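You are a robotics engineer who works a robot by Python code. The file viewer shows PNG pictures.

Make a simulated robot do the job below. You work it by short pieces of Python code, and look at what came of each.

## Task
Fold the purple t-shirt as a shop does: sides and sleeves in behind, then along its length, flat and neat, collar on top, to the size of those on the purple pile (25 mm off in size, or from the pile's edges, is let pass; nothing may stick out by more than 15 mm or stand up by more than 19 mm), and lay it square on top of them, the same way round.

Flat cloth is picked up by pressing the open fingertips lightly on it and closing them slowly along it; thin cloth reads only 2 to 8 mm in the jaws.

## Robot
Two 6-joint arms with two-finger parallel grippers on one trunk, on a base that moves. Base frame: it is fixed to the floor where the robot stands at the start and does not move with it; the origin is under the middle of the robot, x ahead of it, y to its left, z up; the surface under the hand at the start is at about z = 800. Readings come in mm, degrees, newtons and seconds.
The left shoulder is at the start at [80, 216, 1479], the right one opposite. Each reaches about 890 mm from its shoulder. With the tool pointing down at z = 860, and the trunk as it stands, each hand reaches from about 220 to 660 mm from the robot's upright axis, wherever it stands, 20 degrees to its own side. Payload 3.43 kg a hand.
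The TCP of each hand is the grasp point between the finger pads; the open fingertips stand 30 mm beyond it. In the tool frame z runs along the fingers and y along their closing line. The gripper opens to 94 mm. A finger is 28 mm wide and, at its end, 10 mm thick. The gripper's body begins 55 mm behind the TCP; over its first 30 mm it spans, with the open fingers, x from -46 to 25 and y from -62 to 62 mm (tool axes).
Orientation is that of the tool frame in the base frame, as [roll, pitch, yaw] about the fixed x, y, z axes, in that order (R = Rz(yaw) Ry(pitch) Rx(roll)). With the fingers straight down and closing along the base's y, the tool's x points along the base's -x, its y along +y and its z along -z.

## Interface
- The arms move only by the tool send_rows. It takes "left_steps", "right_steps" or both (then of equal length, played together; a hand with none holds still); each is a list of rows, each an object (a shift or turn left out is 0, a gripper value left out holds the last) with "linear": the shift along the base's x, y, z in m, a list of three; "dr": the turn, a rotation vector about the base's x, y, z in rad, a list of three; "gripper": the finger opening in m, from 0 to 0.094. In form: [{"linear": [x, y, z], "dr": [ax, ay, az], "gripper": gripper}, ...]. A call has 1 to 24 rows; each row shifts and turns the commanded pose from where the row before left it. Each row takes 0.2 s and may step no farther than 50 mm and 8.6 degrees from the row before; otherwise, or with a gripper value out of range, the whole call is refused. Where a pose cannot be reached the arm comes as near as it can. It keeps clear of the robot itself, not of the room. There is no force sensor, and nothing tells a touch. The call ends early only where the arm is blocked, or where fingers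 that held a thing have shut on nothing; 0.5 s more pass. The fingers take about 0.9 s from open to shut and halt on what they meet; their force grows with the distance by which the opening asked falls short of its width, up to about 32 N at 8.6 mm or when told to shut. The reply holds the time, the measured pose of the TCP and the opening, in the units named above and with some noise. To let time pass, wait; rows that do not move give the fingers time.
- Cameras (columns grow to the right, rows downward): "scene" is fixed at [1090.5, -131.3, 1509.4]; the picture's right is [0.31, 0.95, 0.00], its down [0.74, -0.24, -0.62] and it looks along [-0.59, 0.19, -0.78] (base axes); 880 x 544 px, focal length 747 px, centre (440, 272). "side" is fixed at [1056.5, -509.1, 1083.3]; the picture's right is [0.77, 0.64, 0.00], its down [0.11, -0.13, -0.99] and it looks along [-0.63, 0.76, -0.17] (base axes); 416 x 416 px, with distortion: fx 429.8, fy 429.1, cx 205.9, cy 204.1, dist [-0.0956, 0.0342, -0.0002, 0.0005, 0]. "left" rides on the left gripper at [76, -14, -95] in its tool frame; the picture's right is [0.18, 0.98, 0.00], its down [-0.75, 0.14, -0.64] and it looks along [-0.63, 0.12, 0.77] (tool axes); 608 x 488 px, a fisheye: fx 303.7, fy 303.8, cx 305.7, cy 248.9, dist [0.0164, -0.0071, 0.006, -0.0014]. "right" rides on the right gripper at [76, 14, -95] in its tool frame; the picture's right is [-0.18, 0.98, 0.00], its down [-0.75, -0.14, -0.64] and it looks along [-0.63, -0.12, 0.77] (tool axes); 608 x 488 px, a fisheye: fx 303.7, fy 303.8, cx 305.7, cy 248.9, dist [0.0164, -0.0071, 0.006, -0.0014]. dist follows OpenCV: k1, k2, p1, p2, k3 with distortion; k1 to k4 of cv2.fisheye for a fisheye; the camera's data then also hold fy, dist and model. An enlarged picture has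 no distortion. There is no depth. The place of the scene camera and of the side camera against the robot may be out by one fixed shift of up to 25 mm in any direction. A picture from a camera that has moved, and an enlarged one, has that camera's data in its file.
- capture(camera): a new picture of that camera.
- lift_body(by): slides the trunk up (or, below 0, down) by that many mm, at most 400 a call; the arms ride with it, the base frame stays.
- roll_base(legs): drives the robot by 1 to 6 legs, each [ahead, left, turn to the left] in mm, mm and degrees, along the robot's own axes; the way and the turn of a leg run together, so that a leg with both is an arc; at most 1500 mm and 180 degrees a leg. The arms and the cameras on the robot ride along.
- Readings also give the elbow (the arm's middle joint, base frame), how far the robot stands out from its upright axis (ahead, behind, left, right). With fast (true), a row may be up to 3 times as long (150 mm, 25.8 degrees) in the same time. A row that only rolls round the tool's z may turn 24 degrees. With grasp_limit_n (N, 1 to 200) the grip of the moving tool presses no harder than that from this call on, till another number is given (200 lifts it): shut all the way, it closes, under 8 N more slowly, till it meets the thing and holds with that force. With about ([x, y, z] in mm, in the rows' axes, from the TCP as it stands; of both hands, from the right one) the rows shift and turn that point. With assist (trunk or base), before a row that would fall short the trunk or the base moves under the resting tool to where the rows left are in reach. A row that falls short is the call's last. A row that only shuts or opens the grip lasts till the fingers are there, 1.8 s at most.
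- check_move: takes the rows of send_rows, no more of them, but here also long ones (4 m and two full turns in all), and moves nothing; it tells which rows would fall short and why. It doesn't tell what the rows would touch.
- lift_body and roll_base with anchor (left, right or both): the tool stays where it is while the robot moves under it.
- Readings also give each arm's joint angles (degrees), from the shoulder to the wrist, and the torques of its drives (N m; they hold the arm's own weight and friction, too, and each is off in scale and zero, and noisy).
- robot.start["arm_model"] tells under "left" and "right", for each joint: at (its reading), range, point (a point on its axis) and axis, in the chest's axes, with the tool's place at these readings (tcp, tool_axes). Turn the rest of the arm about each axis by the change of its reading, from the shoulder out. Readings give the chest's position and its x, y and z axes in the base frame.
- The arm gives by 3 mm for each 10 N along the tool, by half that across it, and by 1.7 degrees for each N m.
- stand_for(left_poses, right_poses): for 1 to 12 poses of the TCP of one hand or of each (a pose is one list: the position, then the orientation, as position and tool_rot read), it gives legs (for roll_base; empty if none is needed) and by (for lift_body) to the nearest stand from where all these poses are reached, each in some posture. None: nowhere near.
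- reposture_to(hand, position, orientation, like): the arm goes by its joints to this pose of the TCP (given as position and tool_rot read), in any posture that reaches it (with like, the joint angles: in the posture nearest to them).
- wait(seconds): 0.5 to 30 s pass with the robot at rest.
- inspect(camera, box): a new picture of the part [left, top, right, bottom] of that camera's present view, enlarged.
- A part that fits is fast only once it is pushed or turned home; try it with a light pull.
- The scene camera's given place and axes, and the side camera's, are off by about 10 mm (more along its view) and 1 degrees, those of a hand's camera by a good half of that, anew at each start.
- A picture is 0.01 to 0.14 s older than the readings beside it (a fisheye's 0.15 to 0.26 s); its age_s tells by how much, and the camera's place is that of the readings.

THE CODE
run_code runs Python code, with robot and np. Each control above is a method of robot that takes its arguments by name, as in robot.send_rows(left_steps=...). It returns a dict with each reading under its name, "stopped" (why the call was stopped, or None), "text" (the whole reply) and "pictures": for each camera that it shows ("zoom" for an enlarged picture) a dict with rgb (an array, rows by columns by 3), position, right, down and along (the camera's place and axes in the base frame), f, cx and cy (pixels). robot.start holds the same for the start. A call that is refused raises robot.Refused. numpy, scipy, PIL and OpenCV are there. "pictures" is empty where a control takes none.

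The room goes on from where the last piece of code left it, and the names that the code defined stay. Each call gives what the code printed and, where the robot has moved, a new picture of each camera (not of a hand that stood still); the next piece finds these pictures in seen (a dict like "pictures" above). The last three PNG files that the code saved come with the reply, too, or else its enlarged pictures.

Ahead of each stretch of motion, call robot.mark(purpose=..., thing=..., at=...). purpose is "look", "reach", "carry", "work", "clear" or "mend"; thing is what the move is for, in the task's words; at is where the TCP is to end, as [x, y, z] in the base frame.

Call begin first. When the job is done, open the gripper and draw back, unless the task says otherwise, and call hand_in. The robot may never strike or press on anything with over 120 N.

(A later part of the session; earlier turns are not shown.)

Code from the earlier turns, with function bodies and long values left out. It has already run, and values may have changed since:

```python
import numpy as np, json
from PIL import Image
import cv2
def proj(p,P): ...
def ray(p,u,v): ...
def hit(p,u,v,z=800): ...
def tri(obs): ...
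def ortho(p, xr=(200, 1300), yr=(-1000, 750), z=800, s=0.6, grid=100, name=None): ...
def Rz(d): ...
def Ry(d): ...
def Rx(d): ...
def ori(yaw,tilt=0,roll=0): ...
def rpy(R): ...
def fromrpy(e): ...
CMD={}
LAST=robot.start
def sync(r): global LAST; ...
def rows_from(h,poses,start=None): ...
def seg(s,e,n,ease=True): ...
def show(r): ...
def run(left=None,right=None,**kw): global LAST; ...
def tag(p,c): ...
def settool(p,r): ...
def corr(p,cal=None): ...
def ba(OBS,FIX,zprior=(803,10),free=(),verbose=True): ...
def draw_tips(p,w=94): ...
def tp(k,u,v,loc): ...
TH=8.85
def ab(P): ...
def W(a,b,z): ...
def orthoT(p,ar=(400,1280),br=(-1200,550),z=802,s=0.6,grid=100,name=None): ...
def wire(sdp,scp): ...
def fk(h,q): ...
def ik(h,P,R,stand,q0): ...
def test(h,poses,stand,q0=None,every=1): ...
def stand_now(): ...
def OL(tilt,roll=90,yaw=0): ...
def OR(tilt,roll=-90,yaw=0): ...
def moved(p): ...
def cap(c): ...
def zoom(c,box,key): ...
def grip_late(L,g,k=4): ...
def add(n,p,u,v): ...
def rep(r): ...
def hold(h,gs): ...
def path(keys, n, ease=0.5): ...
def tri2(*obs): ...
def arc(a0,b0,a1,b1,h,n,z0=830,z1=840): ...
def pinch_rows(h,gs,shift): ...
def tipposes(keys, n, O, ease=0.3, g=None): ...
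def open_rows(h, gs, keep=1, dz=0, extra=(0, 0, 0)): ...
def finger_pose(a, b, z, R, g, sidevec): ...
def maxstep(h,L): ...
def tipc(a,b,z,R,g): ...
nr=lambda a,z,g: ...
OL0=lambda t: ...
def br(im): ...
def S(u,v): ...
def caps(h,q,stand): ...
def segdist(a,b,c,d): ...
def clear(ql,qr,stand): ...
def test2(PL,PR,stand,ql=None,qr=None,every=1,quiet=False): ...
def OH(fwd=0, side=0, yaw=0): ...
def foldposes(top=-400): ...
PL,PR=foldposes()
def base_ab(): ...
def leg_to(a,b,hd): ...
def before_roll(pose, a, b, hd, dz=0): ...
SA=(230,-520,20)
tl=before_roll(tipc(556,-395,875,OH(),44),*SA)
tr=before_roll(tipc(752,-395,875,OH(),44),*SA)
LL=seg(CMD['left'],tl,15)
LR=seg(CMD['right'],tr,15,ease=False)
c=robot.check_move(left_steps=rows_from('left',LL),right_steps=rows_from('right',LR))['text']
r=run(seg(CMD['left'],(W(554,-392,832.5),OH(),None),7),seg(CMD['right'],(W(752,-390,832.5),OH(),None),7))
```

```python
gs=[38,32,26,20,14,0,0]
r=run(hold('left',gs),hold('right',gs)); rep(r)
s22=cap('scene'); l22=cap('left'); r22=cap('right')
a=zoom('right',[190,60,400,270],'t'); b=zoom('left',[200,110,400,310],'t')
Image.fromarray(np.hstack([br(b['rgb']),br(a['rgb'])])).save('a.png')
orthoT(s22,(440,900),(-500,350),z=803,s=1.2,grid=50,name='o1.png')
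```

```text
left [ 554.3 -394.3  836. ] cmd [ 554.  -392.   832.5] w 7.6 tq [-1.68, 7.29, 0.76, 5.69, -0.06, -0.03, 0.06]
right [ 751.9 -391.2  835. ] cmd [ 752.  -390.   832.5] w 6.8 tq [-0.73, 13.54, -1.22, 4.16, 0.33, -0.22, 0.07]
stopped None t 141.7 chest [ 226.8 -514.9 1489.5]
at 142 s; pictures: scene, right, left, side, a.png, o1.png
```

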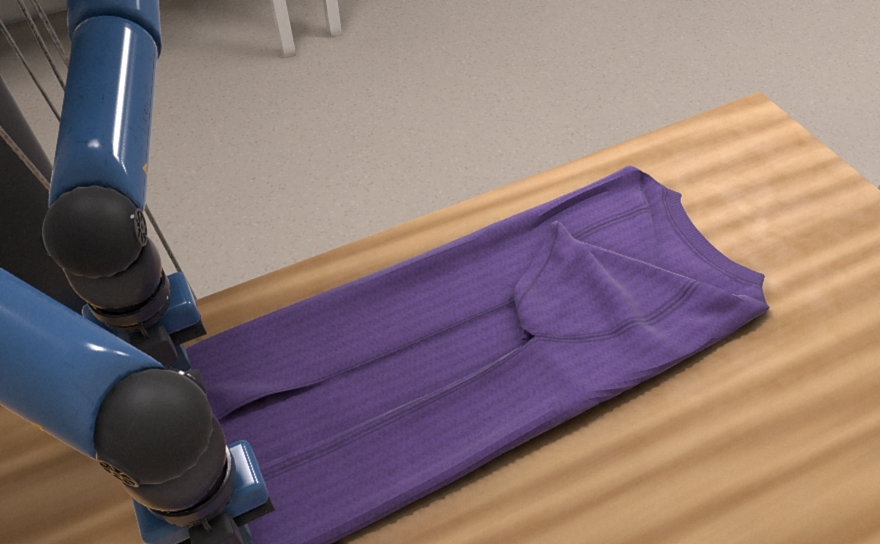

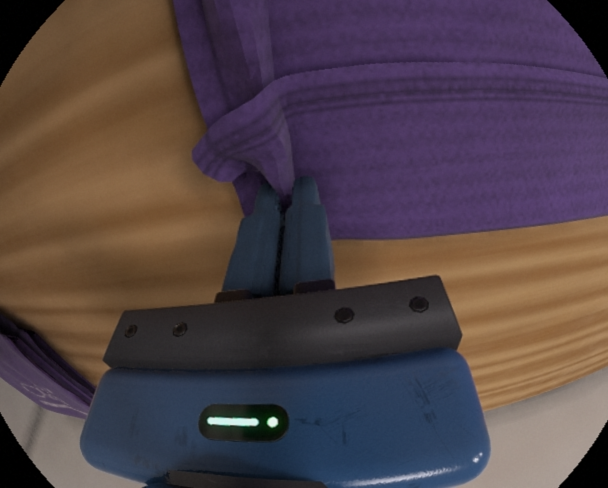

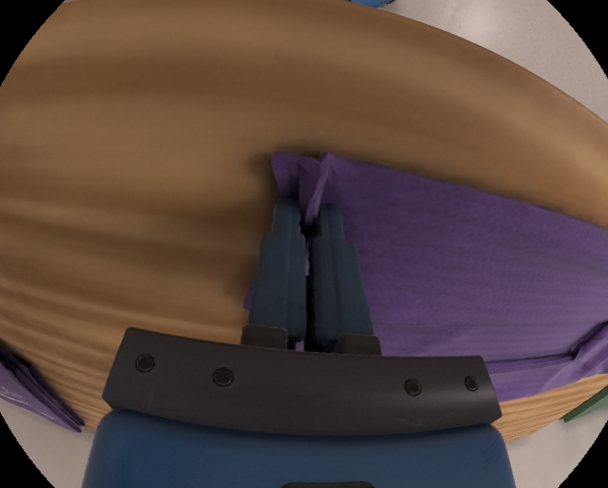

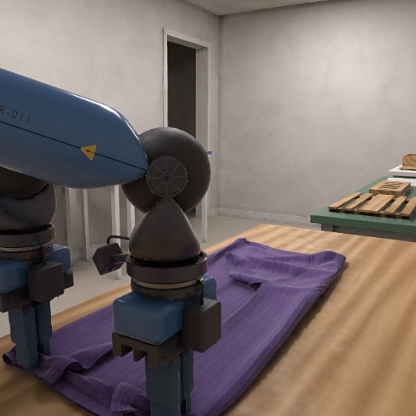

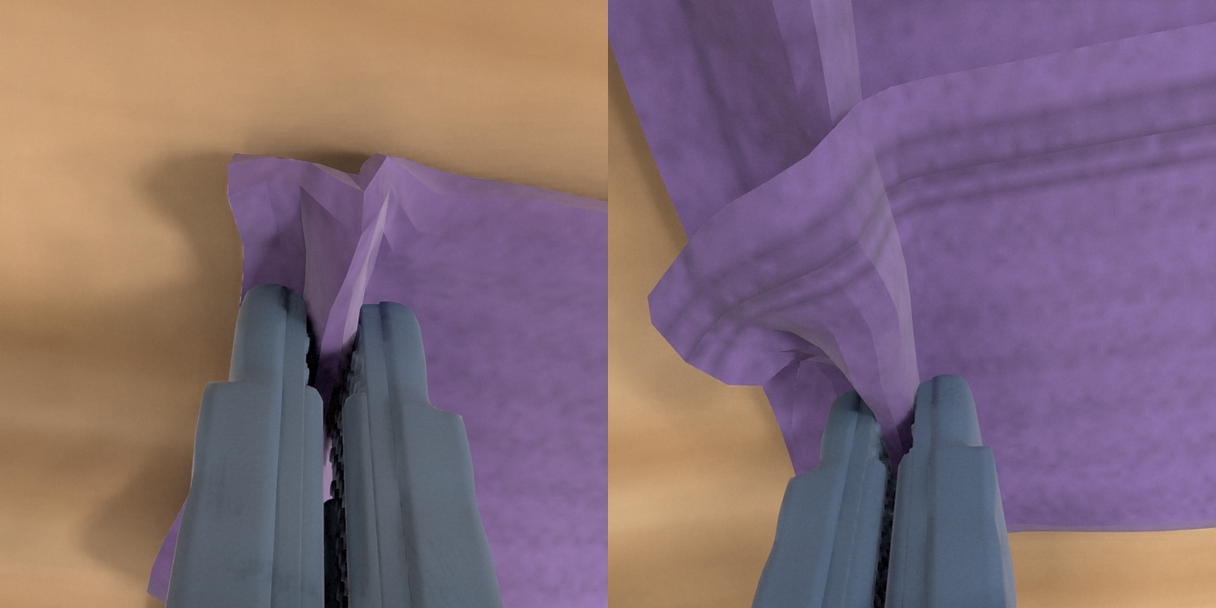

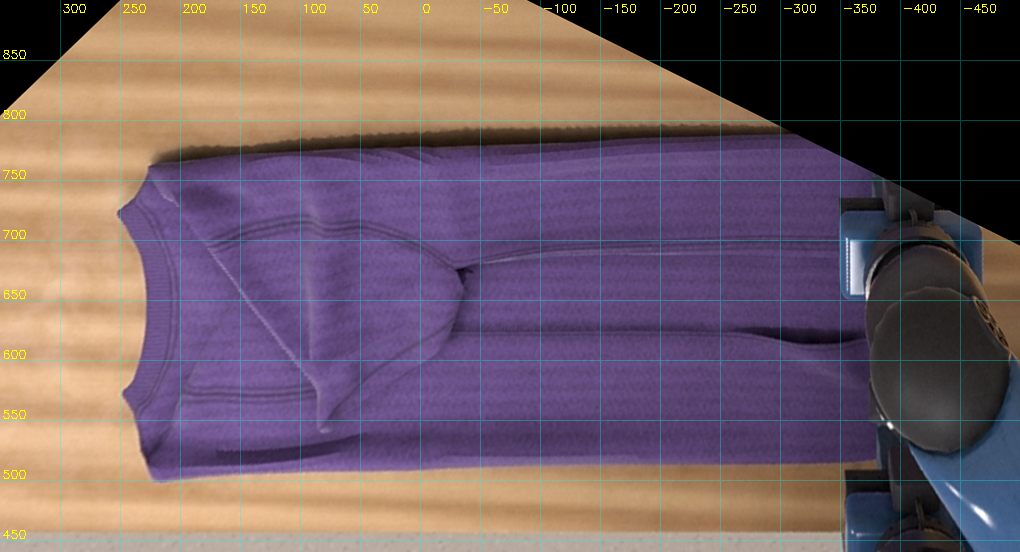

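```python
OHf=lambda f,s: OH(f,s)
kl=[(554,-393,803,0,0),(554,-403,880,0,5),(553,-424,975,3,18),(552,-432,1068,8,35)]
kr=[(752,-391,803,0,0),(752,-401,880,0,0),(753,-422,975,4,-5),(754,-430,1068,12,-12)]
LL=tipposes(kl,12,OHf); LR=tipposes(kr,12,OHf); print(maxstep('left',LL),maxstep('right',LR))
_,ql,qr=test2(LL,LR,stand_now(),every=3)
c=robot.check_move(left_steps=rows_from('left',LL),right_steps=rows_from('right',LR))['text']; print(c)
kl2=[(552,-432,1068,8,35),(552,-375,1080,10,37),(552,-320,1068,9,37),(552,-238,995,5,37)]
kr2=[(754,-430,1068,12,-12),(754,-373,1080,14,-8),(754,-318,1068,14,-3),(754,-236,995,12,0)]
test2(tipposes(kl2,6,OHf),tipposes(kr2,6,OHf),stand_now(),ql,qr);
```

```text
(np.float64(28.0), np.float64(4.4)) (np.float64(29.1), np.float64(2.6))
[ 554. -394.  846.] [ 752. -392.  846.] err 0.0 0.0 [-38.  -1.  84.   0. -83.  18.] [-19.  25.  48.   0. -73.  38.] clear (29, 80, 90)
[ 554. -400.  904.] [ 752. -400.  904.] err 0.0 0.0 [-37.  -3.  96.   4. -92.  17.] [-18.  20.  67.   0. -87.  38.] clear (29, 82, 145)
[ 552. -413.  983.] [ 751. -420.  984.] err 0.0 0.0 [ -33.   -4.  111.   14. -101.   17.] [-15.  15.  88.   1. -99.  35.] clear (45, 85, 215)
[ 549. -416. 1056.] [ 749. -433. 1059.] err 0.0 0.0 [ -27.   -5.  122.   27. -105.   19.] [ -14.   13.  105.    3. -106.   35.] clear (46, 90, 271)
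[ 548. -415. 1092.] [ 748. -436. 1097.] err 0.0 0.0 [ -22.   -6.  127.   36. -106.   20.] [ -13.   12.  113.    4. -108.   36.] clear (51, 91, 271)
every row is in reach
[ 547. -391. 1100.] [ 747. -411. 1105.] err 0.0 0.0 [ -17.   -6.  128.   38. -108.   17.] [ -17.   14.  111.    0. -108.   38.] clear (51, 91, 271)
[ 547. -361. 1104.] [ 747. -381. 1109.] err 0.0 0.0 [ -11.   -6.  129.   41. -111.   13.] [ -21.   18.  107.   -3. -109.   41.] clear (49, 91, 271)
[ 547. -331. 1100.] [ 747. -349. 1106.] err 0.0 0.0 [  -5.   -5.  127.   42. -114.    9.] [ -25.   22.  101.   -6. -108.   43.] clear (46, 92, 271)
[ 547. -298. 1090.] [ 747. -315. 1095.] err 5.6 0.0 [   1.   -5.  124.   43. -115.    3.] [ -29.   26.   92.   -9. -106.   46.] clear (44, 94, 271)
[ 548. -258. 1059.] [ 747. -274. 1064.] err 9.5 0.0 [   7.   -3.  116.   42. -115.   -6.] [ -32.   30.   79.  -10. -100.   49.] clear (41, 99, 259)
[ 549. -220. 1019.] [ 748. -236. 1024.] err 7.6 0.0 [  12.   -0.  106.   39. -115.  -15.] [-34.  36.  62. -10. -91.  53.] clear (38, 111, 220)
at 142 s; pictures: scene, side
```

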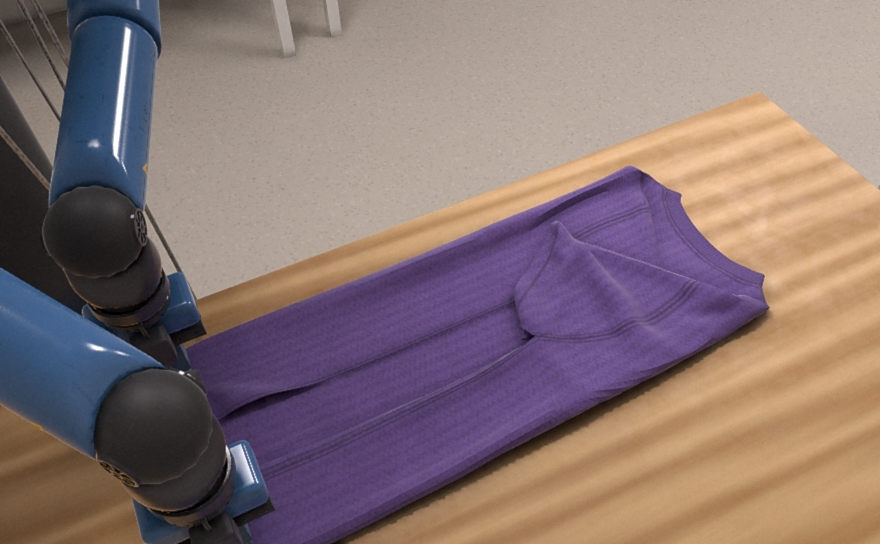

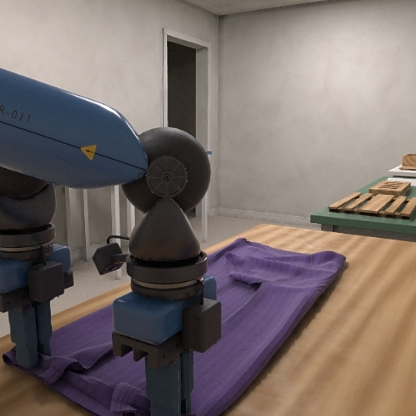

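```python
kl=[(554,-393,803,0,0),(554,-403,880,0,5),(553.5,-423,975,3,18),(553,-431,1068,8,35)]
kr=[(752,-391,803,0,0),(752,-401,880,0,0),(752.5,-422,975,4,-5),(753,-431,1068,12,-12)]
LL=tipposes(kl,12,OHf); LR=tipposes(kr,12,OHf)
robot.mark(purpose='work',thing='purple t-shirt',at=W(552,-50,850).round().tolist())
r=run(LL,LR); rep(r)
s23=cap('scene'); l23=cap('left'); r23=cap('right'); d23=cap('side')
orthoT(s23,(440,900),(-500,350),z=803,s=1.2,grid=50,name='o1.png')
```

```text
left [ 548.3 -415.2 1092.8] cmd [ 548.8 -414.  1092.3] w 6.8 tq [-1.5, 8.61, 0.7, 9.25, 0.48, 0.31, 0.07]
right [ 747.1 -437.4 1096.5] cmd [ 746.8 -437.1 1096.7] w 6.1 tq [-0.47, 13.07, -1.32, 6.15, 0.1, 0.41, 0.11]
stopped None t 145.2 chest [ 227.8 -514.4 1489.5]
at 145 s; pictures: scene, right, left, side, o1.png
```

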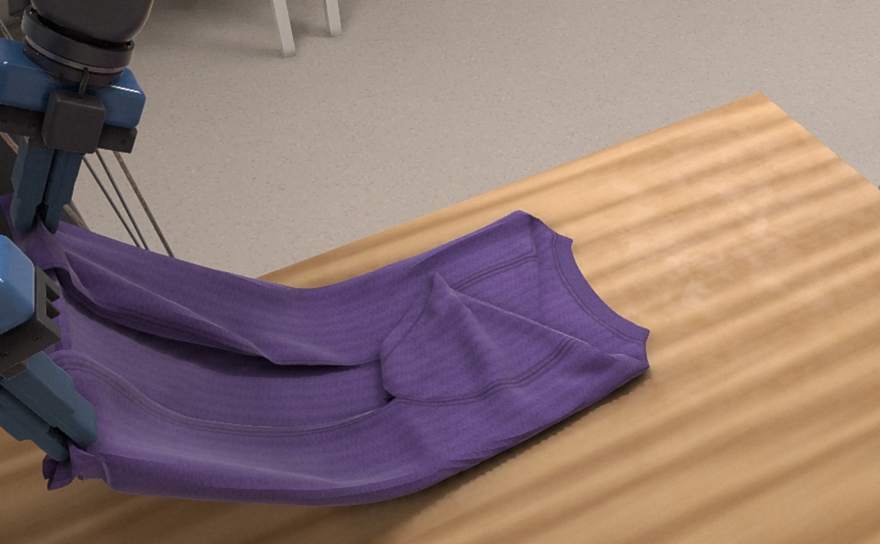

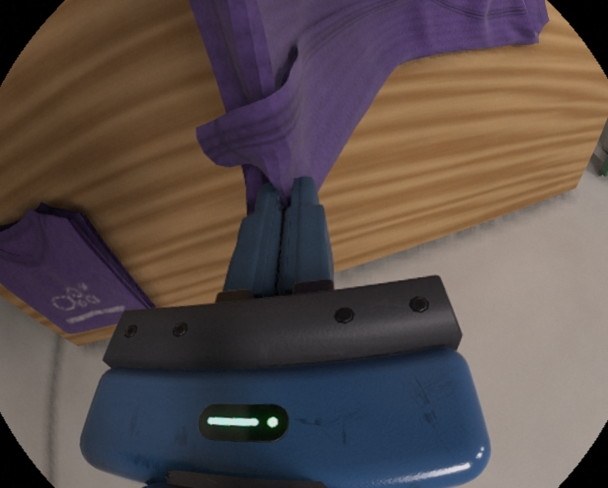

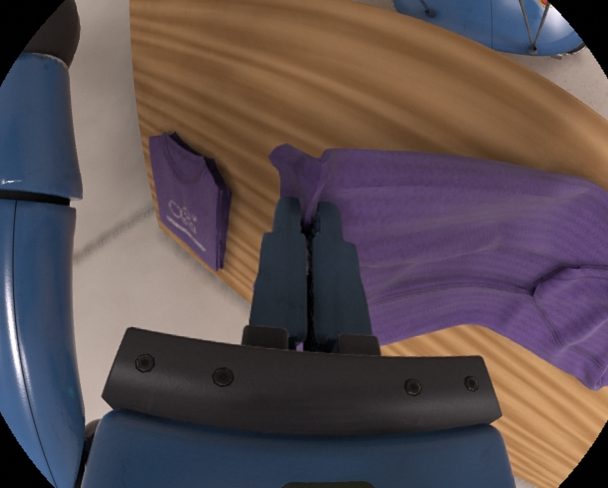

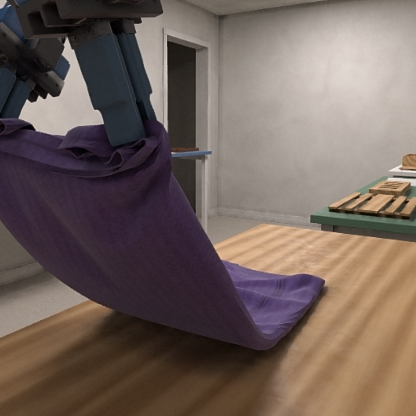

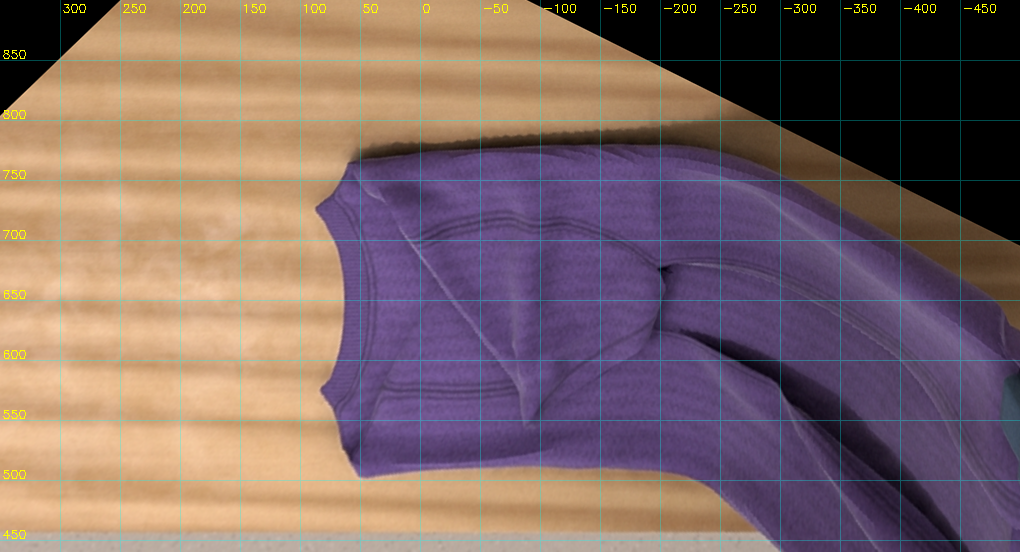

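```python
pa=zoom('left',[135,115,245,285],'pile3'); pb=zoom('right',[0,195,165,350],'pile4')
Image.fromarray(np.hstack([br(pa['rgb']),br(pb['rgb'])])).save('a.png')
kl2=[(553,-431,1068,8,35),(552,-375,1072,12,35),(551,-315,1060,14,33),(550,-255,1028,14,30)]
kr2=[(753,-431,1068,12,-12),(752,-375,1072,14,-8),(751,-315,1060,14,-3),(750,-255,1028,13,0)]
LL=tipposes(kl2,8,OHf); LR=tipposes(kr2,8,OHf)
_,ql,qr=test2(LL,LR,stand_now(),every=3)
print(robot.check_move(left_steps=rows_from('left',LL),right_steps=rows_from('right',LR))['text'])
kl3=[(550,-255,1028,14,30),(548,-180,975,8,35),(547,-105,905,3,35),(546,-55,858,0,35),(546,-28,830,0,35)]
kr3=[(750,-255,1028,13,0),(748,-180,975,10,3),(747,-105,905,10,5),(746,-55,858,10,5),(746,-28,830,10,5)]
for S_ in [(245,-300,22),(245,-280,22),(245,-290,30)]:
    print(S_); test2([LL[-1]]+tipposes(kl3,5,OHf),[LR[-1]]+tipposes(kr3,5,OHf),(W(S_[0],S_[1],1489),TH+S_[2]),ql,qr)
```

```text
[ 548. -398. 1095.] [ 746. -420. 1099.] err 0.0 0.0 [ -19.   -7.  128.   36. -107.   18.] [ -16.   13.  112.    1. -108.   37.] clear (50, 91, 271)
[ 545. -329. 1092.] [ 744. -348. 1097.] err 0.0 0.0 [  -5.   -8.  129.   39. -110.    7.] [ -26.   21.  100.   -6. -107.   43.] clear (50, 87, 272)
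[ 543. -258. 1065.] [ 743. -273. 1069.] err 0.0 0.0 [   6.   -7.  124.   37. -112.   -6.] [ -33.   30.   80.  -10. -101.   50.] clear (47, 88, 271)
[ 543. -240. 1053.] [ 743. -255. 1057.] err 0.0 0.0 [   9.   -6.  121.   36. -112.  -10.] [-34.  33.  74. -11. -98.  51.] clear (47, 89, 266)
every row is in reach
(245, -300, 22)
[ 543. -240. 1053.] [ 743. -255. 1057.] err 0.0 0.0 [-38. -12. 127.  24. -91.  25.] [ -14.    6.  114.   -8. -109.   33.] clear (37, 82, 266)
[ 543. -187. 1018.] [ 743. -203. 1023.] err 0.0 0.0 [-23. -13. 120.  34. -94.  10.] [ -20.   11.  101.   -9. -105.   39.] clear (46, 91, 225)
[ 545. -120.  961.] [ 742. -135.  966.] err 0.0 0.0 [ -9. -10. 107.  36. -98.  -7.] [-27.  18.  81. -10. -95.  47.] clear (37, 87, 168)
[546. -62. 905.] [741. -77. 910.] err 0.0 0.0 [  1.  -4.  91.  33. -99. -20.] [-31.  28.  55. -11. -81.  54.] clear (30, 96, 112)
[546. -27. 872.] [741. -42. 877.] err 0.0 0.0 [  6.   0.  80.  31. -98. -28.] [-34.  40.  26. -12. -66.  60.] clear (27, 111, 79)
[546. -11. 855.] [741. -25. 859.] err 0.0 13.1 [  8.   3.  75.  30. -96. -32.] [-34.  46.  12. -13. -55.  63.] clear (25, 121, 61)
(245, -280, 22)
[ 543. -240. 1053.] [ 743. -255. 1057.] err 0.0 0.0 [-42. -11. 126.  22. -90.  28.] [ -11.    4.  116.   -7. -109.   30.] clear (31, 76, 266)
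[ 543. -187. 1018.] [ 743. -203. 1023.] err 0.0 0.0 [-27. -13. 120.  33. -92.  13.] [ -18.    9.  104.   -9. -106.   37.] clear (46, 90, 225)
[ 545. -120.  961.] [ 742. -135.  966.] err 0.0 0.0 [-13. -10. 107.  36. -96.  -4.] [-25.  15.  84. -10. -96.  45.] clear (37, 89, 168)
[546. -62. 905.] [741. -77. 910.] err 0.0 0.0 [ -3.  -5.  92.  34. -98. -17.] [-30.  24.  61. -11. -83.  53.] clear (30, 93, 112)
[546. -27. 872.] [741. -42. 877.] err 0.0 0.0 [  3.  -1.  82.  32. -96. -25.] [-32.  34.  39. -12. -71.  58.] clear (27, 104, 79)
[546. -11. 855.] [741. -25. 859.] err 0.0 2.8 [  5.   1.  76.  31. -94. -29.] [-33.  45.  12. -13. -57.  62.] clear (27, 113, 61)
(245, -290, 30)
[ 543. -240. 1053.] [ 743. -255. 1057.] err 0.0 0.0 [-45.  -7. 122.  24. -92.  25.] [  -3.    0.  121.   -8. -110.   30.] clear (30, 71, 266)
[ 543. -187. 1018.] [ 743. -203. 1023.] err 0.0 0.0 [-32.  -8. 115.  33. -94.  11.] [ -10.    5.  109.   -9. -107.   37.] clear (46, 86, 225)
[ 545. -120.  961.] [ 742. -135.  966.] err 0.0 0.0 [-19.  -5. 102.  36. -97.  -5.] [-18.  11.  90. -10. -98.  46.] clear (37, 91, 168)
[546. -62. 905.] [741. -77. 910.] err 0.0 0.0 [-10.   1.  86.  33. -97. -18.] [-23.  20.  68. -11. -86.  53.] clear (30, 101, 112)
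[546. -27. 872.] [741. -42. 877.] err 0.0 0.0 [ -6.   5.  75.  32. -95. -26.] [-26.  27.  50. -11. -76.  58.] clear (27, 116, 79)
[546. -11. 855.] [741. -25. 859.] err 0.0 0.0 [ -3.   7.  69.  31. -93. -30.] [-27.  33.  36. -12. -68.  60.] clear (27, 126, 61)
at 145 s; pictures: scene, side, a.png
```

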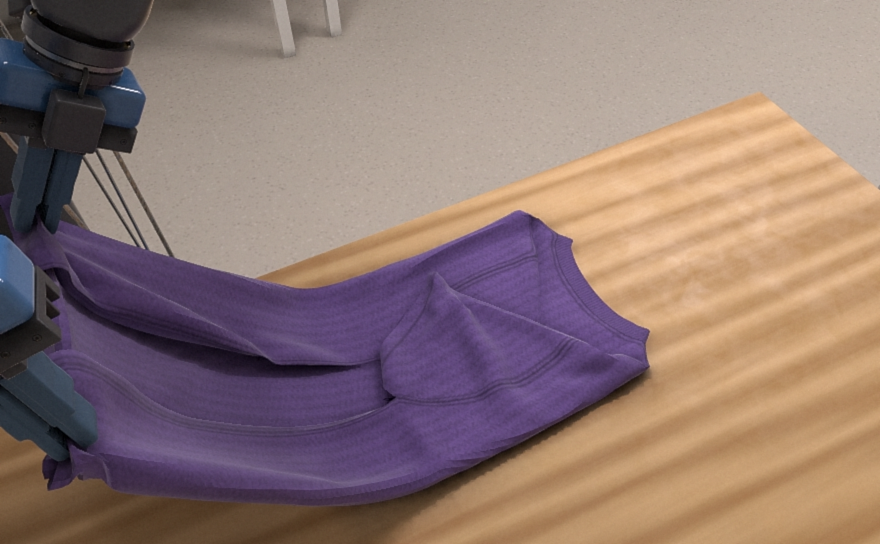

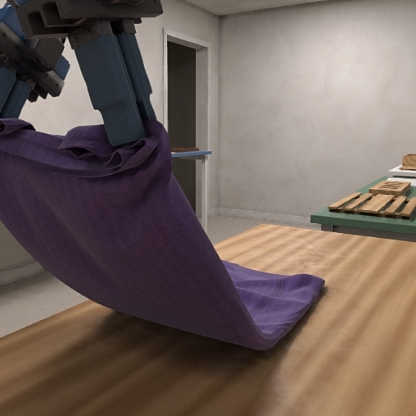

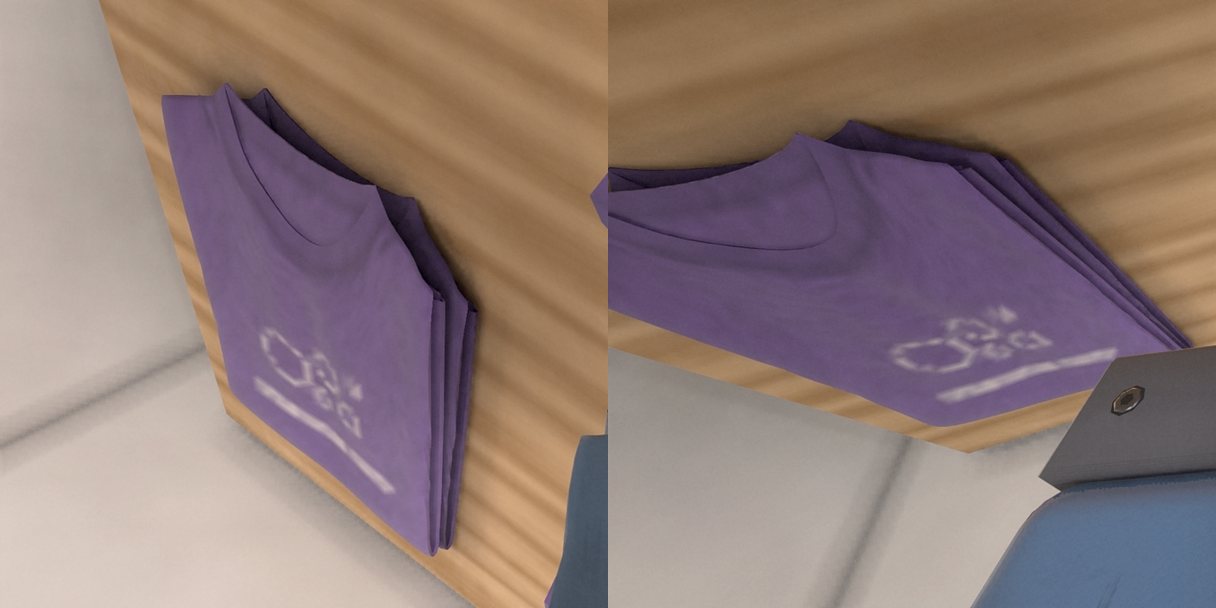

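```python
r=run(LL,LR); rep(r)
lg=leg_to(243,-280,28); print(lg)
r=robot.roll_base(legs=[lg],anchor='both'); print(r['stopped']); sync(r); rep(r); print(base_ab())
s24=cap('scene'); d24=cap('side')
orthoT(s24,(440,900),(-500,350),z=803,s=1.2,grid=50,name='o1.png')
```

```text
left [ 542.8 -241.8 1053.8] cmd [ 542.7 -240.4 1053.2] w 6.8 tq [-1.79, 7.9, 0.54, 9.57, 0.32, 0.19, 0.21]
right [ 743.1 -256.1 1057.7] cmd [ 743.3 -255.  1057.2] w 6.1 tq [-0.07, 18.67, -1.22, 7.02, -0.08, 0.09, 0.05]
stopped None t 147.6 chest [ 227.8 -514.9 1489.5]
[113.3, 208.9, 8.25]
None
left [ 545.1 -245.  1053.2] cmd [ 545.1 -245.  1053.2] w 6.8 tq [-1.07, 7.47, 0.59, 9.71, 0.37, 0.4, 0.08]
right [ 746.2 -258.1 1057. ] cmd [ 746.2 -258.1 1057. ] w 6.1 tq [-0.18, 9.82, -1.22, 6.08, -0.07, 0.2, 0.11]
stopped None t 153.1 chest [ 249.1 -282.6 1489.5]
(np.float64(246.36074861564032), np.float64(-282.5662427494503), 28.15)
at 154 s; pictures: scene, right, left, side, o1.png
```

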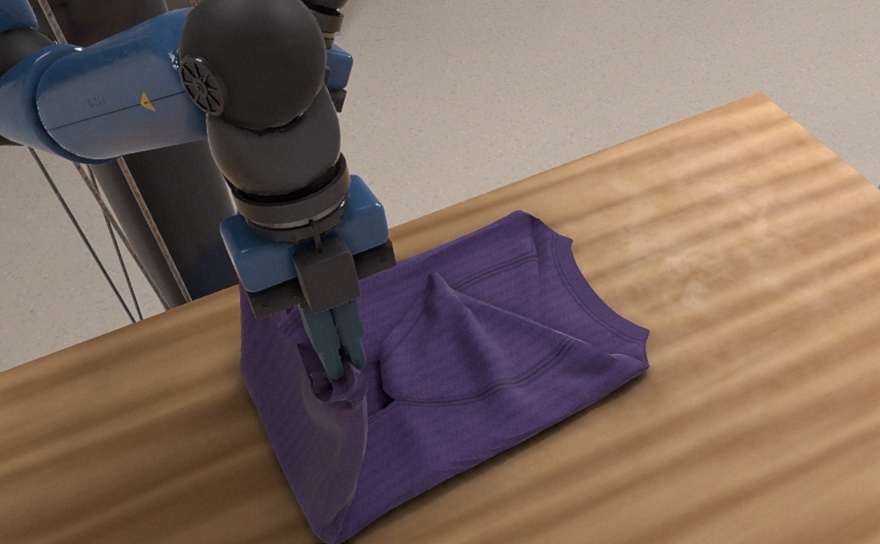

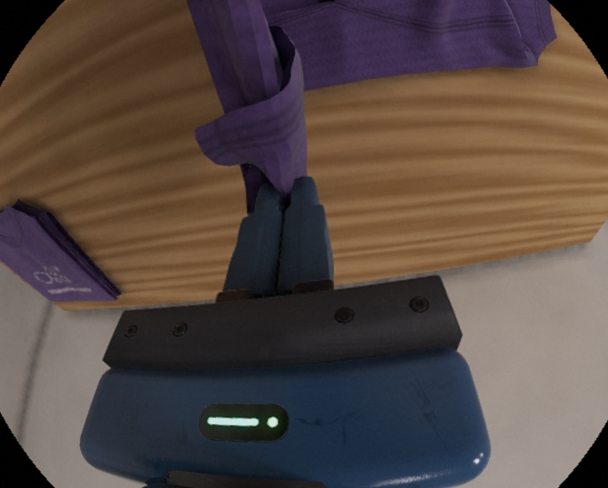

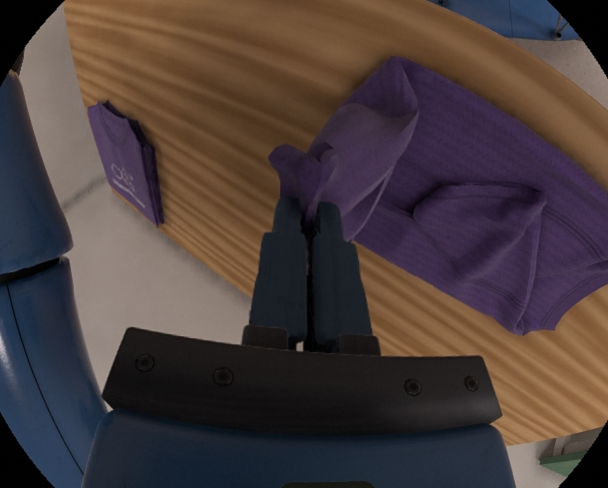

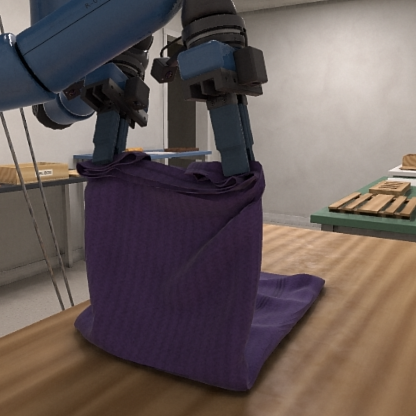

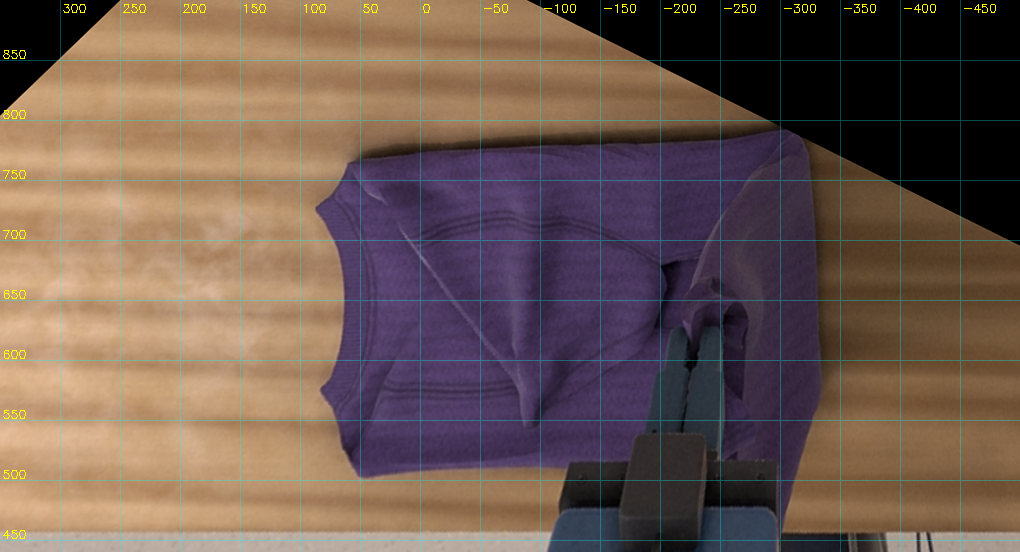

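```python
kl3=[(552,-259,1028,14,30),(549,-180,980,8,35),(547,-110,915,3,35),(546,-60,866,0,35)]
kr3=[(752,-258,1028,13,0),(749,-180,980,10,3),(747,-110,915,8,8),(746,-60,866,7,10)]
LL=tipposes(kl3,13,OHf); LR=tipposes(kr3,13,OHf); print(maxstep('left',LL),maxstep('right',LR))
test2(LL,LR,stand_now(),every=4)
c=robot.check_move(left_steps=rows_from('left',LL),right_steps=rows_from('right',LR))['text']; print(c)
if 'every' in c:
    r=run(LL,LR); rep(r)
    s25=cap('scene'); d25=cap('side'); l25=cap('left'); r25=cap('right')
    orthoT(s25,(440,900),(-400,200),z=808,s=1.6,grid=50,name='o1.png')
```

```text
(np.float64(26.5), np.float64(1.9)) (np.float64(27.1), np.float64(1.6))
[ 545. -229. 1046.] [ 745. -243. 1050.] err 0.0 0.0 [-42.  -8. 122.  26. -91.  23.] [  -6.    1.  118.   -8. -109.   31.] clear (36, 76, 257)
[ 545. -155.  998.] [ 744. -170. 1003.] err 0.0 0.0 [-25.  -8. 112.  35. -96.   5.] [ -16.    8.  101.   -9. -104.   41.] clear (42, 90, 205)
[546. -84. 931.] [743. -97. 936.] err 0.0 0.0 [-13.  -4.  96.  35. -98. -12.] [-23.  19.  74. -11. -94.  50.] clear (35, 93, 138)
[546. -43. 891.] [742. -55. 895.] err 0.0 0.0 [ -7.   1.  84.  33. -97. -21.] [-26.  28.  52. -12. -84.  56.] clear (32, 104, 97)
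every row is in reach
left [545.8 -42.7 891.1] cmd [546.  -42.8 890.6] w 6.8 tq [-1.86, 9.98, 0.69, 9.69, 0.35, -0.26, 0.19]
right [741.8 -54.7 895.5] cmd [742.3 -54.8 895.3] w 6.1 tq [-0.23, 16.99, -1.23, 6.48, -0.08, -0.14, 0.04]
stopped None t 160.9 chest [ 248.9 -282.6 1489.5]
at 162 s; pictures: scene, right, left, side, o1.png
```

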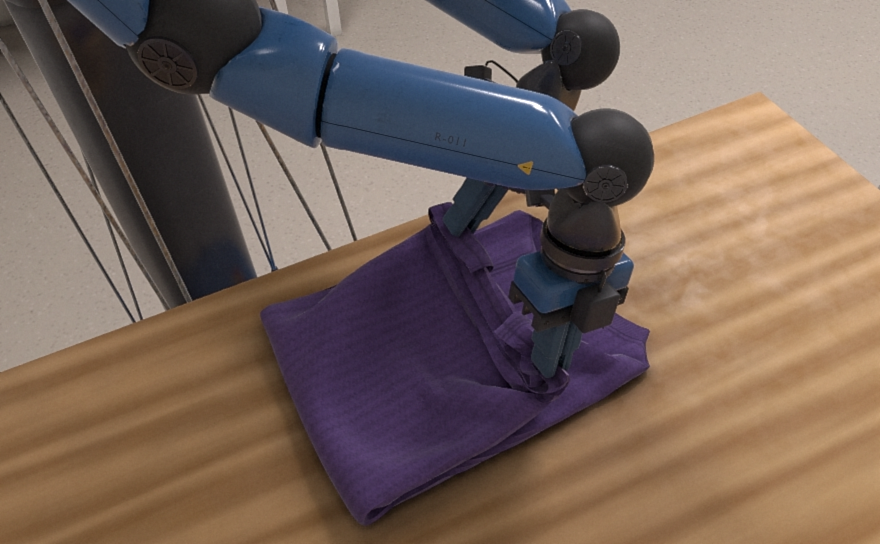

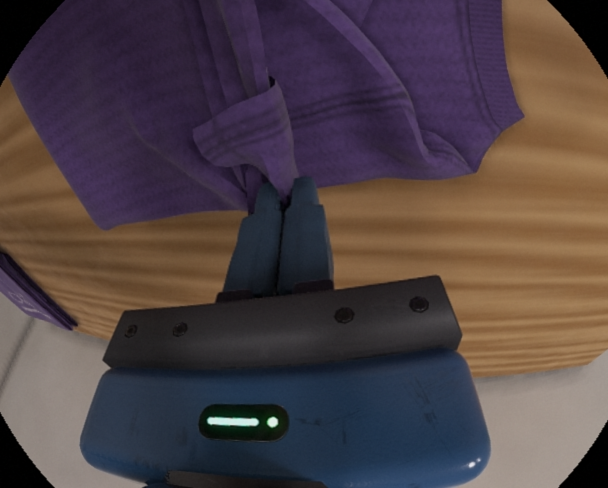

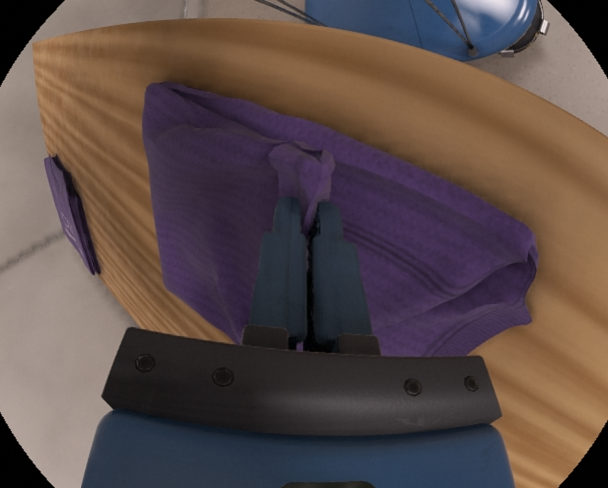

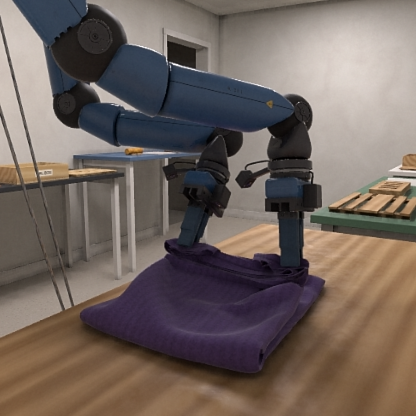

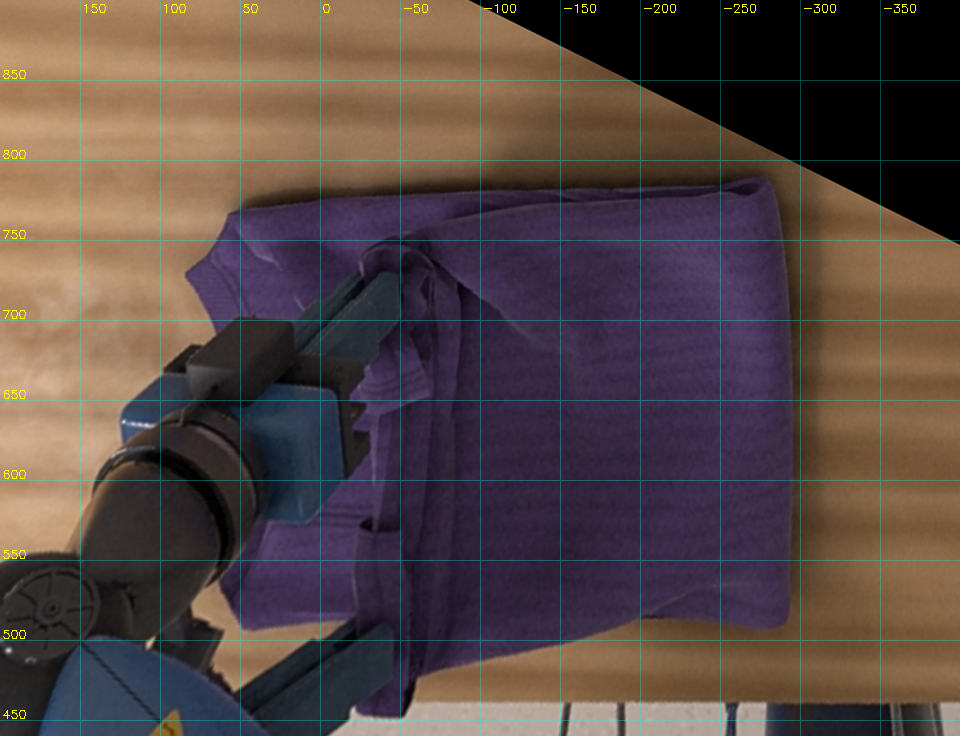

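```python
kl3=[(546,-60,866,0,35),(545,-42,848,0,38),(545,-28,836,0,40)]
kr3=[(746,-60,866,7,10),(745,-43,848,7,13),(745,-29,836,7,15)]
LL=tipposes(kl3,5,OHf); LR=tipposes(kr3,5,OHf); print(maxstep('left',LL),maxstep('right',LR))
test2(LL,LR,stand_now(),every=4)
c=robot.check_move(left_steps=rows_from('left',LL),right_steps=rows_from('right',LR))['text']; print(c)
if 'every' in c:
    r=run(LL,LR); rep(r)
    s25=cap('scene'); d25=cap('side'); l25=cap('left'); r25=cap('right')
    orthoT(s25,(440,900),(-400,200),z=808,s=1.6,grid=50,name='o1.png')
    c=zoom('side',[150,220,340,340],'sa'); Image.fromarray(br(cv2.resize(c['rgb'],(832,832),interpolation=cv2.INTER_CUBIC))).save('a.png')
```

```text
(np.float64(11.4), np.float64(1.3)) (np.float64(11.0), np.float64(1.3))
[546. -36. 883.] [742. -48. 888.] err 0.0 0.0 [ -5.   2.  81.  33. -97. -23.] [-27.  31.  45. -12. -82.  57.] clear (32, 108, 88)
[545.  -9. 859.] [741. -21. 865.] err 0.0 11.1 [  0.   6.  69.  35. -96. -31.] [-29.  46.  12. -15. -66.  63.] clear (29, 127, 59)
right hand would fall short: row 4, 5 (row 4: the arm is stretched; short by 6.0 mm and 1.0 degrees; the last pose is in reach with the trunk moved by -150.0 mm; with assist the robot looks for a place from which the rows are in reach)
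at 166 s; pictures: scene, side
```

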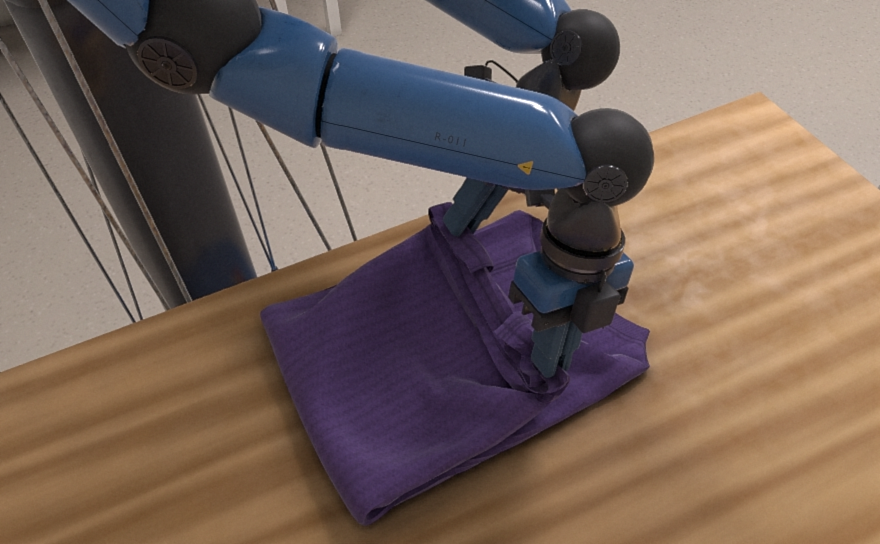

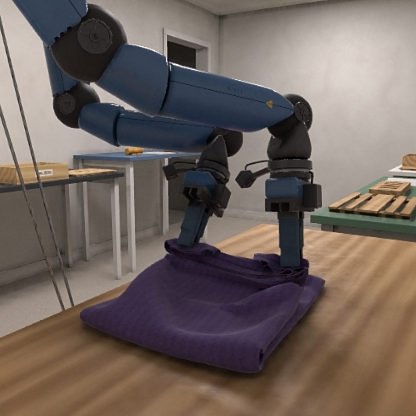

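```python
PL=[tipc(546,-60,866,OH(0,35),0),tipc(545,-28,836,OH(0,48),0),tipc(545,40,835,OH(0,40),0),tipc(545,50,880,OH(0,25),0)]
PR=[tipc(746,-60,866,OH(7,10),0),tipc(745,-28,836,OH(3,45),0),tipc(745,40,835,OH(3,35),0),tipc(745,50,880,OH(3,20),0)]
for S_ in [(245,-130,28),(245,-100,25),(235,-70,20),(245,-70,28)]:
    print(S_); test2(PL,PR,(W(S_[0],S_[1],1489),TH+S_[2]))
```

```text
(245, -130, 28)
[546. -43. 891.] [742. -55. 895.] err 0.0 0.0 [-32.  -3.  87.  35. -83.   0.] [-13.   7.  82. -12. -91.  41.] clear (32, 86, 97)
[545.  -6. 856.] [743.  -7. 857.] err 0.0 23.4 [-20.   1.  71.  48. -84. -19.] [-25.  41.  12. -28. -86.  61.] clear (30, 96, 44)
[545.  59. 858.] [743.  57. 860.] err 0.0 27.7 [-12.   1.  75.  38. -89. -21.] [-27.  44.  12. -22. -80.  62.] clear (29, 101, 58)
[545.  63. 907.] [743.  60. 908.] err 0.0 0.0 [-19.  -3.  94.  25. -94.  -8.] [-25.  30.  49. -14. -94.  53.] clear (37, 92, 127)
(245, -100, 25)
[546. -43. 891.] [742. -55. 895.] err 0.0 0.0 [-35.  -4.  89.  35. -80.   5.] [-13.   6.  84. -12. -91.  37.] clear (32, 84, 97)
[545.  -6. 856.] [743.  -7. 857.] err 0.0 17.5 [-22.  -1.  73.  49. -80. -15.] [-26.  41.  12. -29. -86.  60.] clear (31, 92, 44)
[545.  59. 858.] [743.  57. 860.] err 0.0 20.9 [-14.  -2.  78.  39. -86. -17.] [-28.  44.  12. -23. -80.  60.] clear (32, 95, 58)
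[545.  63. 907.] [743.  60. 908.] err 0.0 0.0 [-21.  -6.  97.  25. -92.  -3.] [-25.  28.  54. -15. -95.  50.] clear (37, 91, 127)
(235, -70, 20)
[546. -43. 891.] [742. -55. 895.] err 0.0 0.0 [-35.  -4.  89.  35. -77.  10.] [-14.   8.  82. -12. -89.  34.] clear (32, 83, 97)
[545.  -6. 856.] [743.  -7. 857.] err 0.0 19.4 [-22.  -3.  75.  50. -76. -12.] [-28.  41.  12. -31. -84.  57.] clear (30, 91, 44)
[545.  59. 858.] [743.  57. 860.] err 0.0 22.3 [-14.  -4.  81.  40. -83. -13.] [-30.  44.  12. -24. -79.  58.] clear (30, 92, 58)
[545.  63. 907.] [743.  60. 908.] err 0.0 0.0 [-22.  -7.  98.  25. -90.   2.] [-27.  28.  52. -16. -93.  47.] clear (37, 91, 127)
(245, -70, 28)
[546. -43. 891.] [742. -55. 895.] err 0.0 0.0 [-42.  -1.  86.  35. -77.   8.] [ -6.   1.  90. -12. -91.  33.] clear (32, 75, 97)
[545.  -6. 856.] [743.  -7. 857.] err 0.0 0.0 [-30.   1.  71.  50. -77. -12.] [-21.  38.  15. -30. -88.  59.] clear (37, 88, 44)
[545.  59. 858.] [743.  57. 860.] err 0.0 1.9 [-22.  -1.  77.  40. -83. -13.] [-23.  42.  12. -24. -82.  60.] clear (36, 92, 58)
[545.  63. 907.] [743.  60. 908.] err 0.0 0.0 [-29.  -4.  95.  25. -90.   2.] [-20.  20.  65. -16. -98.  47.] clear (37, 88, 127)
at 166 s; pictures: none, as the robot has not moved
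```

```python
for S_ in [(246,-282,28,1340),(246,-282,28,1300),(245,-150,28,1370),(245,-70,20,1400)]:
    print(S_); test2(PL,PR,(W(S_[0],S_[1],S_[3]),TH+S_[2]))
```

```text
(246, -282, 28, 1340)
[546. -43. 891.] [742. -55. 895.] err 14.5 0.0 [  -7.   -1.  111.   38. -115.   -5.] [ -26.   27.   80.  -12. -111.   49.] clear (35, 101, 91)
[545.  -6. 856.] [743.  -7. 857.] err 14.5 36.7 [   3.    3.   95.   47. -115.  -16.] [ -33.   57.   12.  -24. -101.   61.] clear (25, 119, 38)
[545.  59. 858.] [743.  57. 860.] err 26.5 49.1 [   8.    6.   94.   38. -115.  -23.] [-35.  60.  12. -18. -92.  63.] clear (23, 135, 47)
[545.  63. 907.] [743.  60. 908.] err 40.6 4.3 [   4.    2.  111.   26. -115.  -19.] [-33.  64.  12. -12. -92.  62.] clear (46, 117, 109)
(246, -282, 28, 1300)
[546. -43. 891.] [742. -55. 895.] err 32.9 9.3 [  -7.   -1.  117.   40. -115.   -1.] [ -26.   28.   85.  -13. -115.   48.] clear (39, 99, 82)
[545.  -6. 856.] [743.  -7. 857.] err 31.8 24.6 [   3.    2.  103.   49. -115.  -10.] [ -33.   60.   12.  -24. -106.   59.] clear (34, 113, 32)
[545.  59. 858.] [743.  57. 860.] err 46.3 38.2 [   9.    4.  102.   40. -115.  -18.] [-35.  63.  12. -18. -97.  62.] clear (31, 129, 39)
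[545.  63. 907.] [743.  60. 908.] err 61.0 0.0 [   4.    1.  118.   28. -115.  -16.] [ -33.   60.   29.  -13. -104.   59.] clear (56, 114, 85)
(245, -150, 28, 1370)
[546. -43. 891.] [742. -55. 895.] err 0.0 0.0 [ -29.   -3.  109.   36. -103.   10.] [ -15.   11.  100.  -13. -111.   38.] clear (32, 89, 97)
[545.  -6. 856.] [743.  -7. 857.] err 0.0 0.0 [ -16.   -3.   97.   48. -102.   -5.] [ -26.   35.   46.  -30. -114.   49.] clear (37, 93, 44)
[545.  59. 858.] [743.  57. 860.] err 0.0 0.0 [  -9.   -1.   99.   40. -108.   -9.] [ -28.   41.   38.  -22. -107.   54.] clear (37, 99, 58)
[545.  63. 907.] [743.  60. 908.] err 0.5 0.0 [ -16.   -1.  113.   27. -115.   -1.] [ -26.   31.   70.  -16. -115.   49.] clear (37, 95, 127)
(245, -70, 20, 1400)
[546. -43. 891.] [742. -55. 895.] err 0.0 0.0 [-36.  -7. 108.  33. -90.  19.] [ -15.    7.   99.  -13. -105.   31.] clear (32, 84, 97)
[545.  -6. 856.] [743.  -7. 857.] err 0.0 0.0 [-23.  -9.  98.  48. -87.   1.] [ -29.   29.   50.  -33. -110.   45.] clear (37, 91, 44)
[545.  59. 858.] [743.  57. 860.] err 0.0 0.0 [-14.  -9. 102.  40. -96.  -3.] [ -31.   34.   45.  -24. -105.   49.] clear (37, 90, 58)
[545.  63. 907.] [743.  60. 908.] err 0.0 0.0 [ -22.   -8.  115.   26. -104.    9.] [ -28.   25.   74.  -17. -111.   43.] clear (37, 92, 127)
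at 166 s; pictures: none, as the robot has not moved
```

```python
kl3=[(546,-60,866,0,35),(545,-42,848,0,35),(545,-28,836,0,35)]
kr3=[(746,-60,866,7,10),(745,-43,848,8,6),(745,-29,836,9,2)]
LL=tipposes(kl3,5,OHf); LR=tipposes(kr3,5,OHf)
test2(LL+[tipc(545,50,835,OH(0,-10),0)],LR+[tipc(745,50,835,OH(14,-14),0)],stand_now(),every=4)
c=robot.check_move(left_steps=rows_from('left',LL),right_steps=rows_from('right',LR))['text']; print(c)
if 'every' in c:
    r=run(LL,LR); rep(r)
    s25=cap('scene'); d25=cap('side'); l25=cap('left'); r25=cap('right')
    orthoT(s25,(440,900),(-400,200),z=808,s=1.6,grid=50,name='o1.png')
    c=zoom('side',[150,220,340,340],'sa'); Image.fromarray(br(cv2.resize(c['rgb'],(832,832),interpolation=cv2.INTER_CUBIC))).save('a.png')
```

```text
[546. -36. 884.] [742. -49. 889.] err 0.0 0.0 [ -6.   1.  82.  32. -97. -23.] [-27.  29.  50. -11. -81.  56.] clear (32, 106, 90)
[545. -11. 861.] [740. -28. 866.] err 0.0 0.0 [ -2.   4.  74.  31. -94. -28.] [-27.  29.  45.  -9. -71.  58.] clear (31, 118, 67)
[545.  45. 865.] [738.  43. 863.] err 0.0 0.0 [-17.  -3.  89. -10. -84. -10.] [-30.  31.  38.  -6. -51.  63.] clear (17, 93, 95)
every row is in reach
left [545.3 -11.1 860.7] cmd [545.  -10.8 860.6] w 6.8 tq [-0.89, 11.37, 0.45, 8.81, 0.33, -0.44, 0.14]
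right [740.4 -28.8 865.8] cmd [740.3 -28.  865.6] w 6.1 tq [-0.11, 17.38, -1.29, 6.35, 0.03, 0.08, 0.05]
stopped None t 168.5 chest [ 248.8 -282.3 1489.5]
at 171 s; pictures: scene, right, left, side, o1.png, a.png
```

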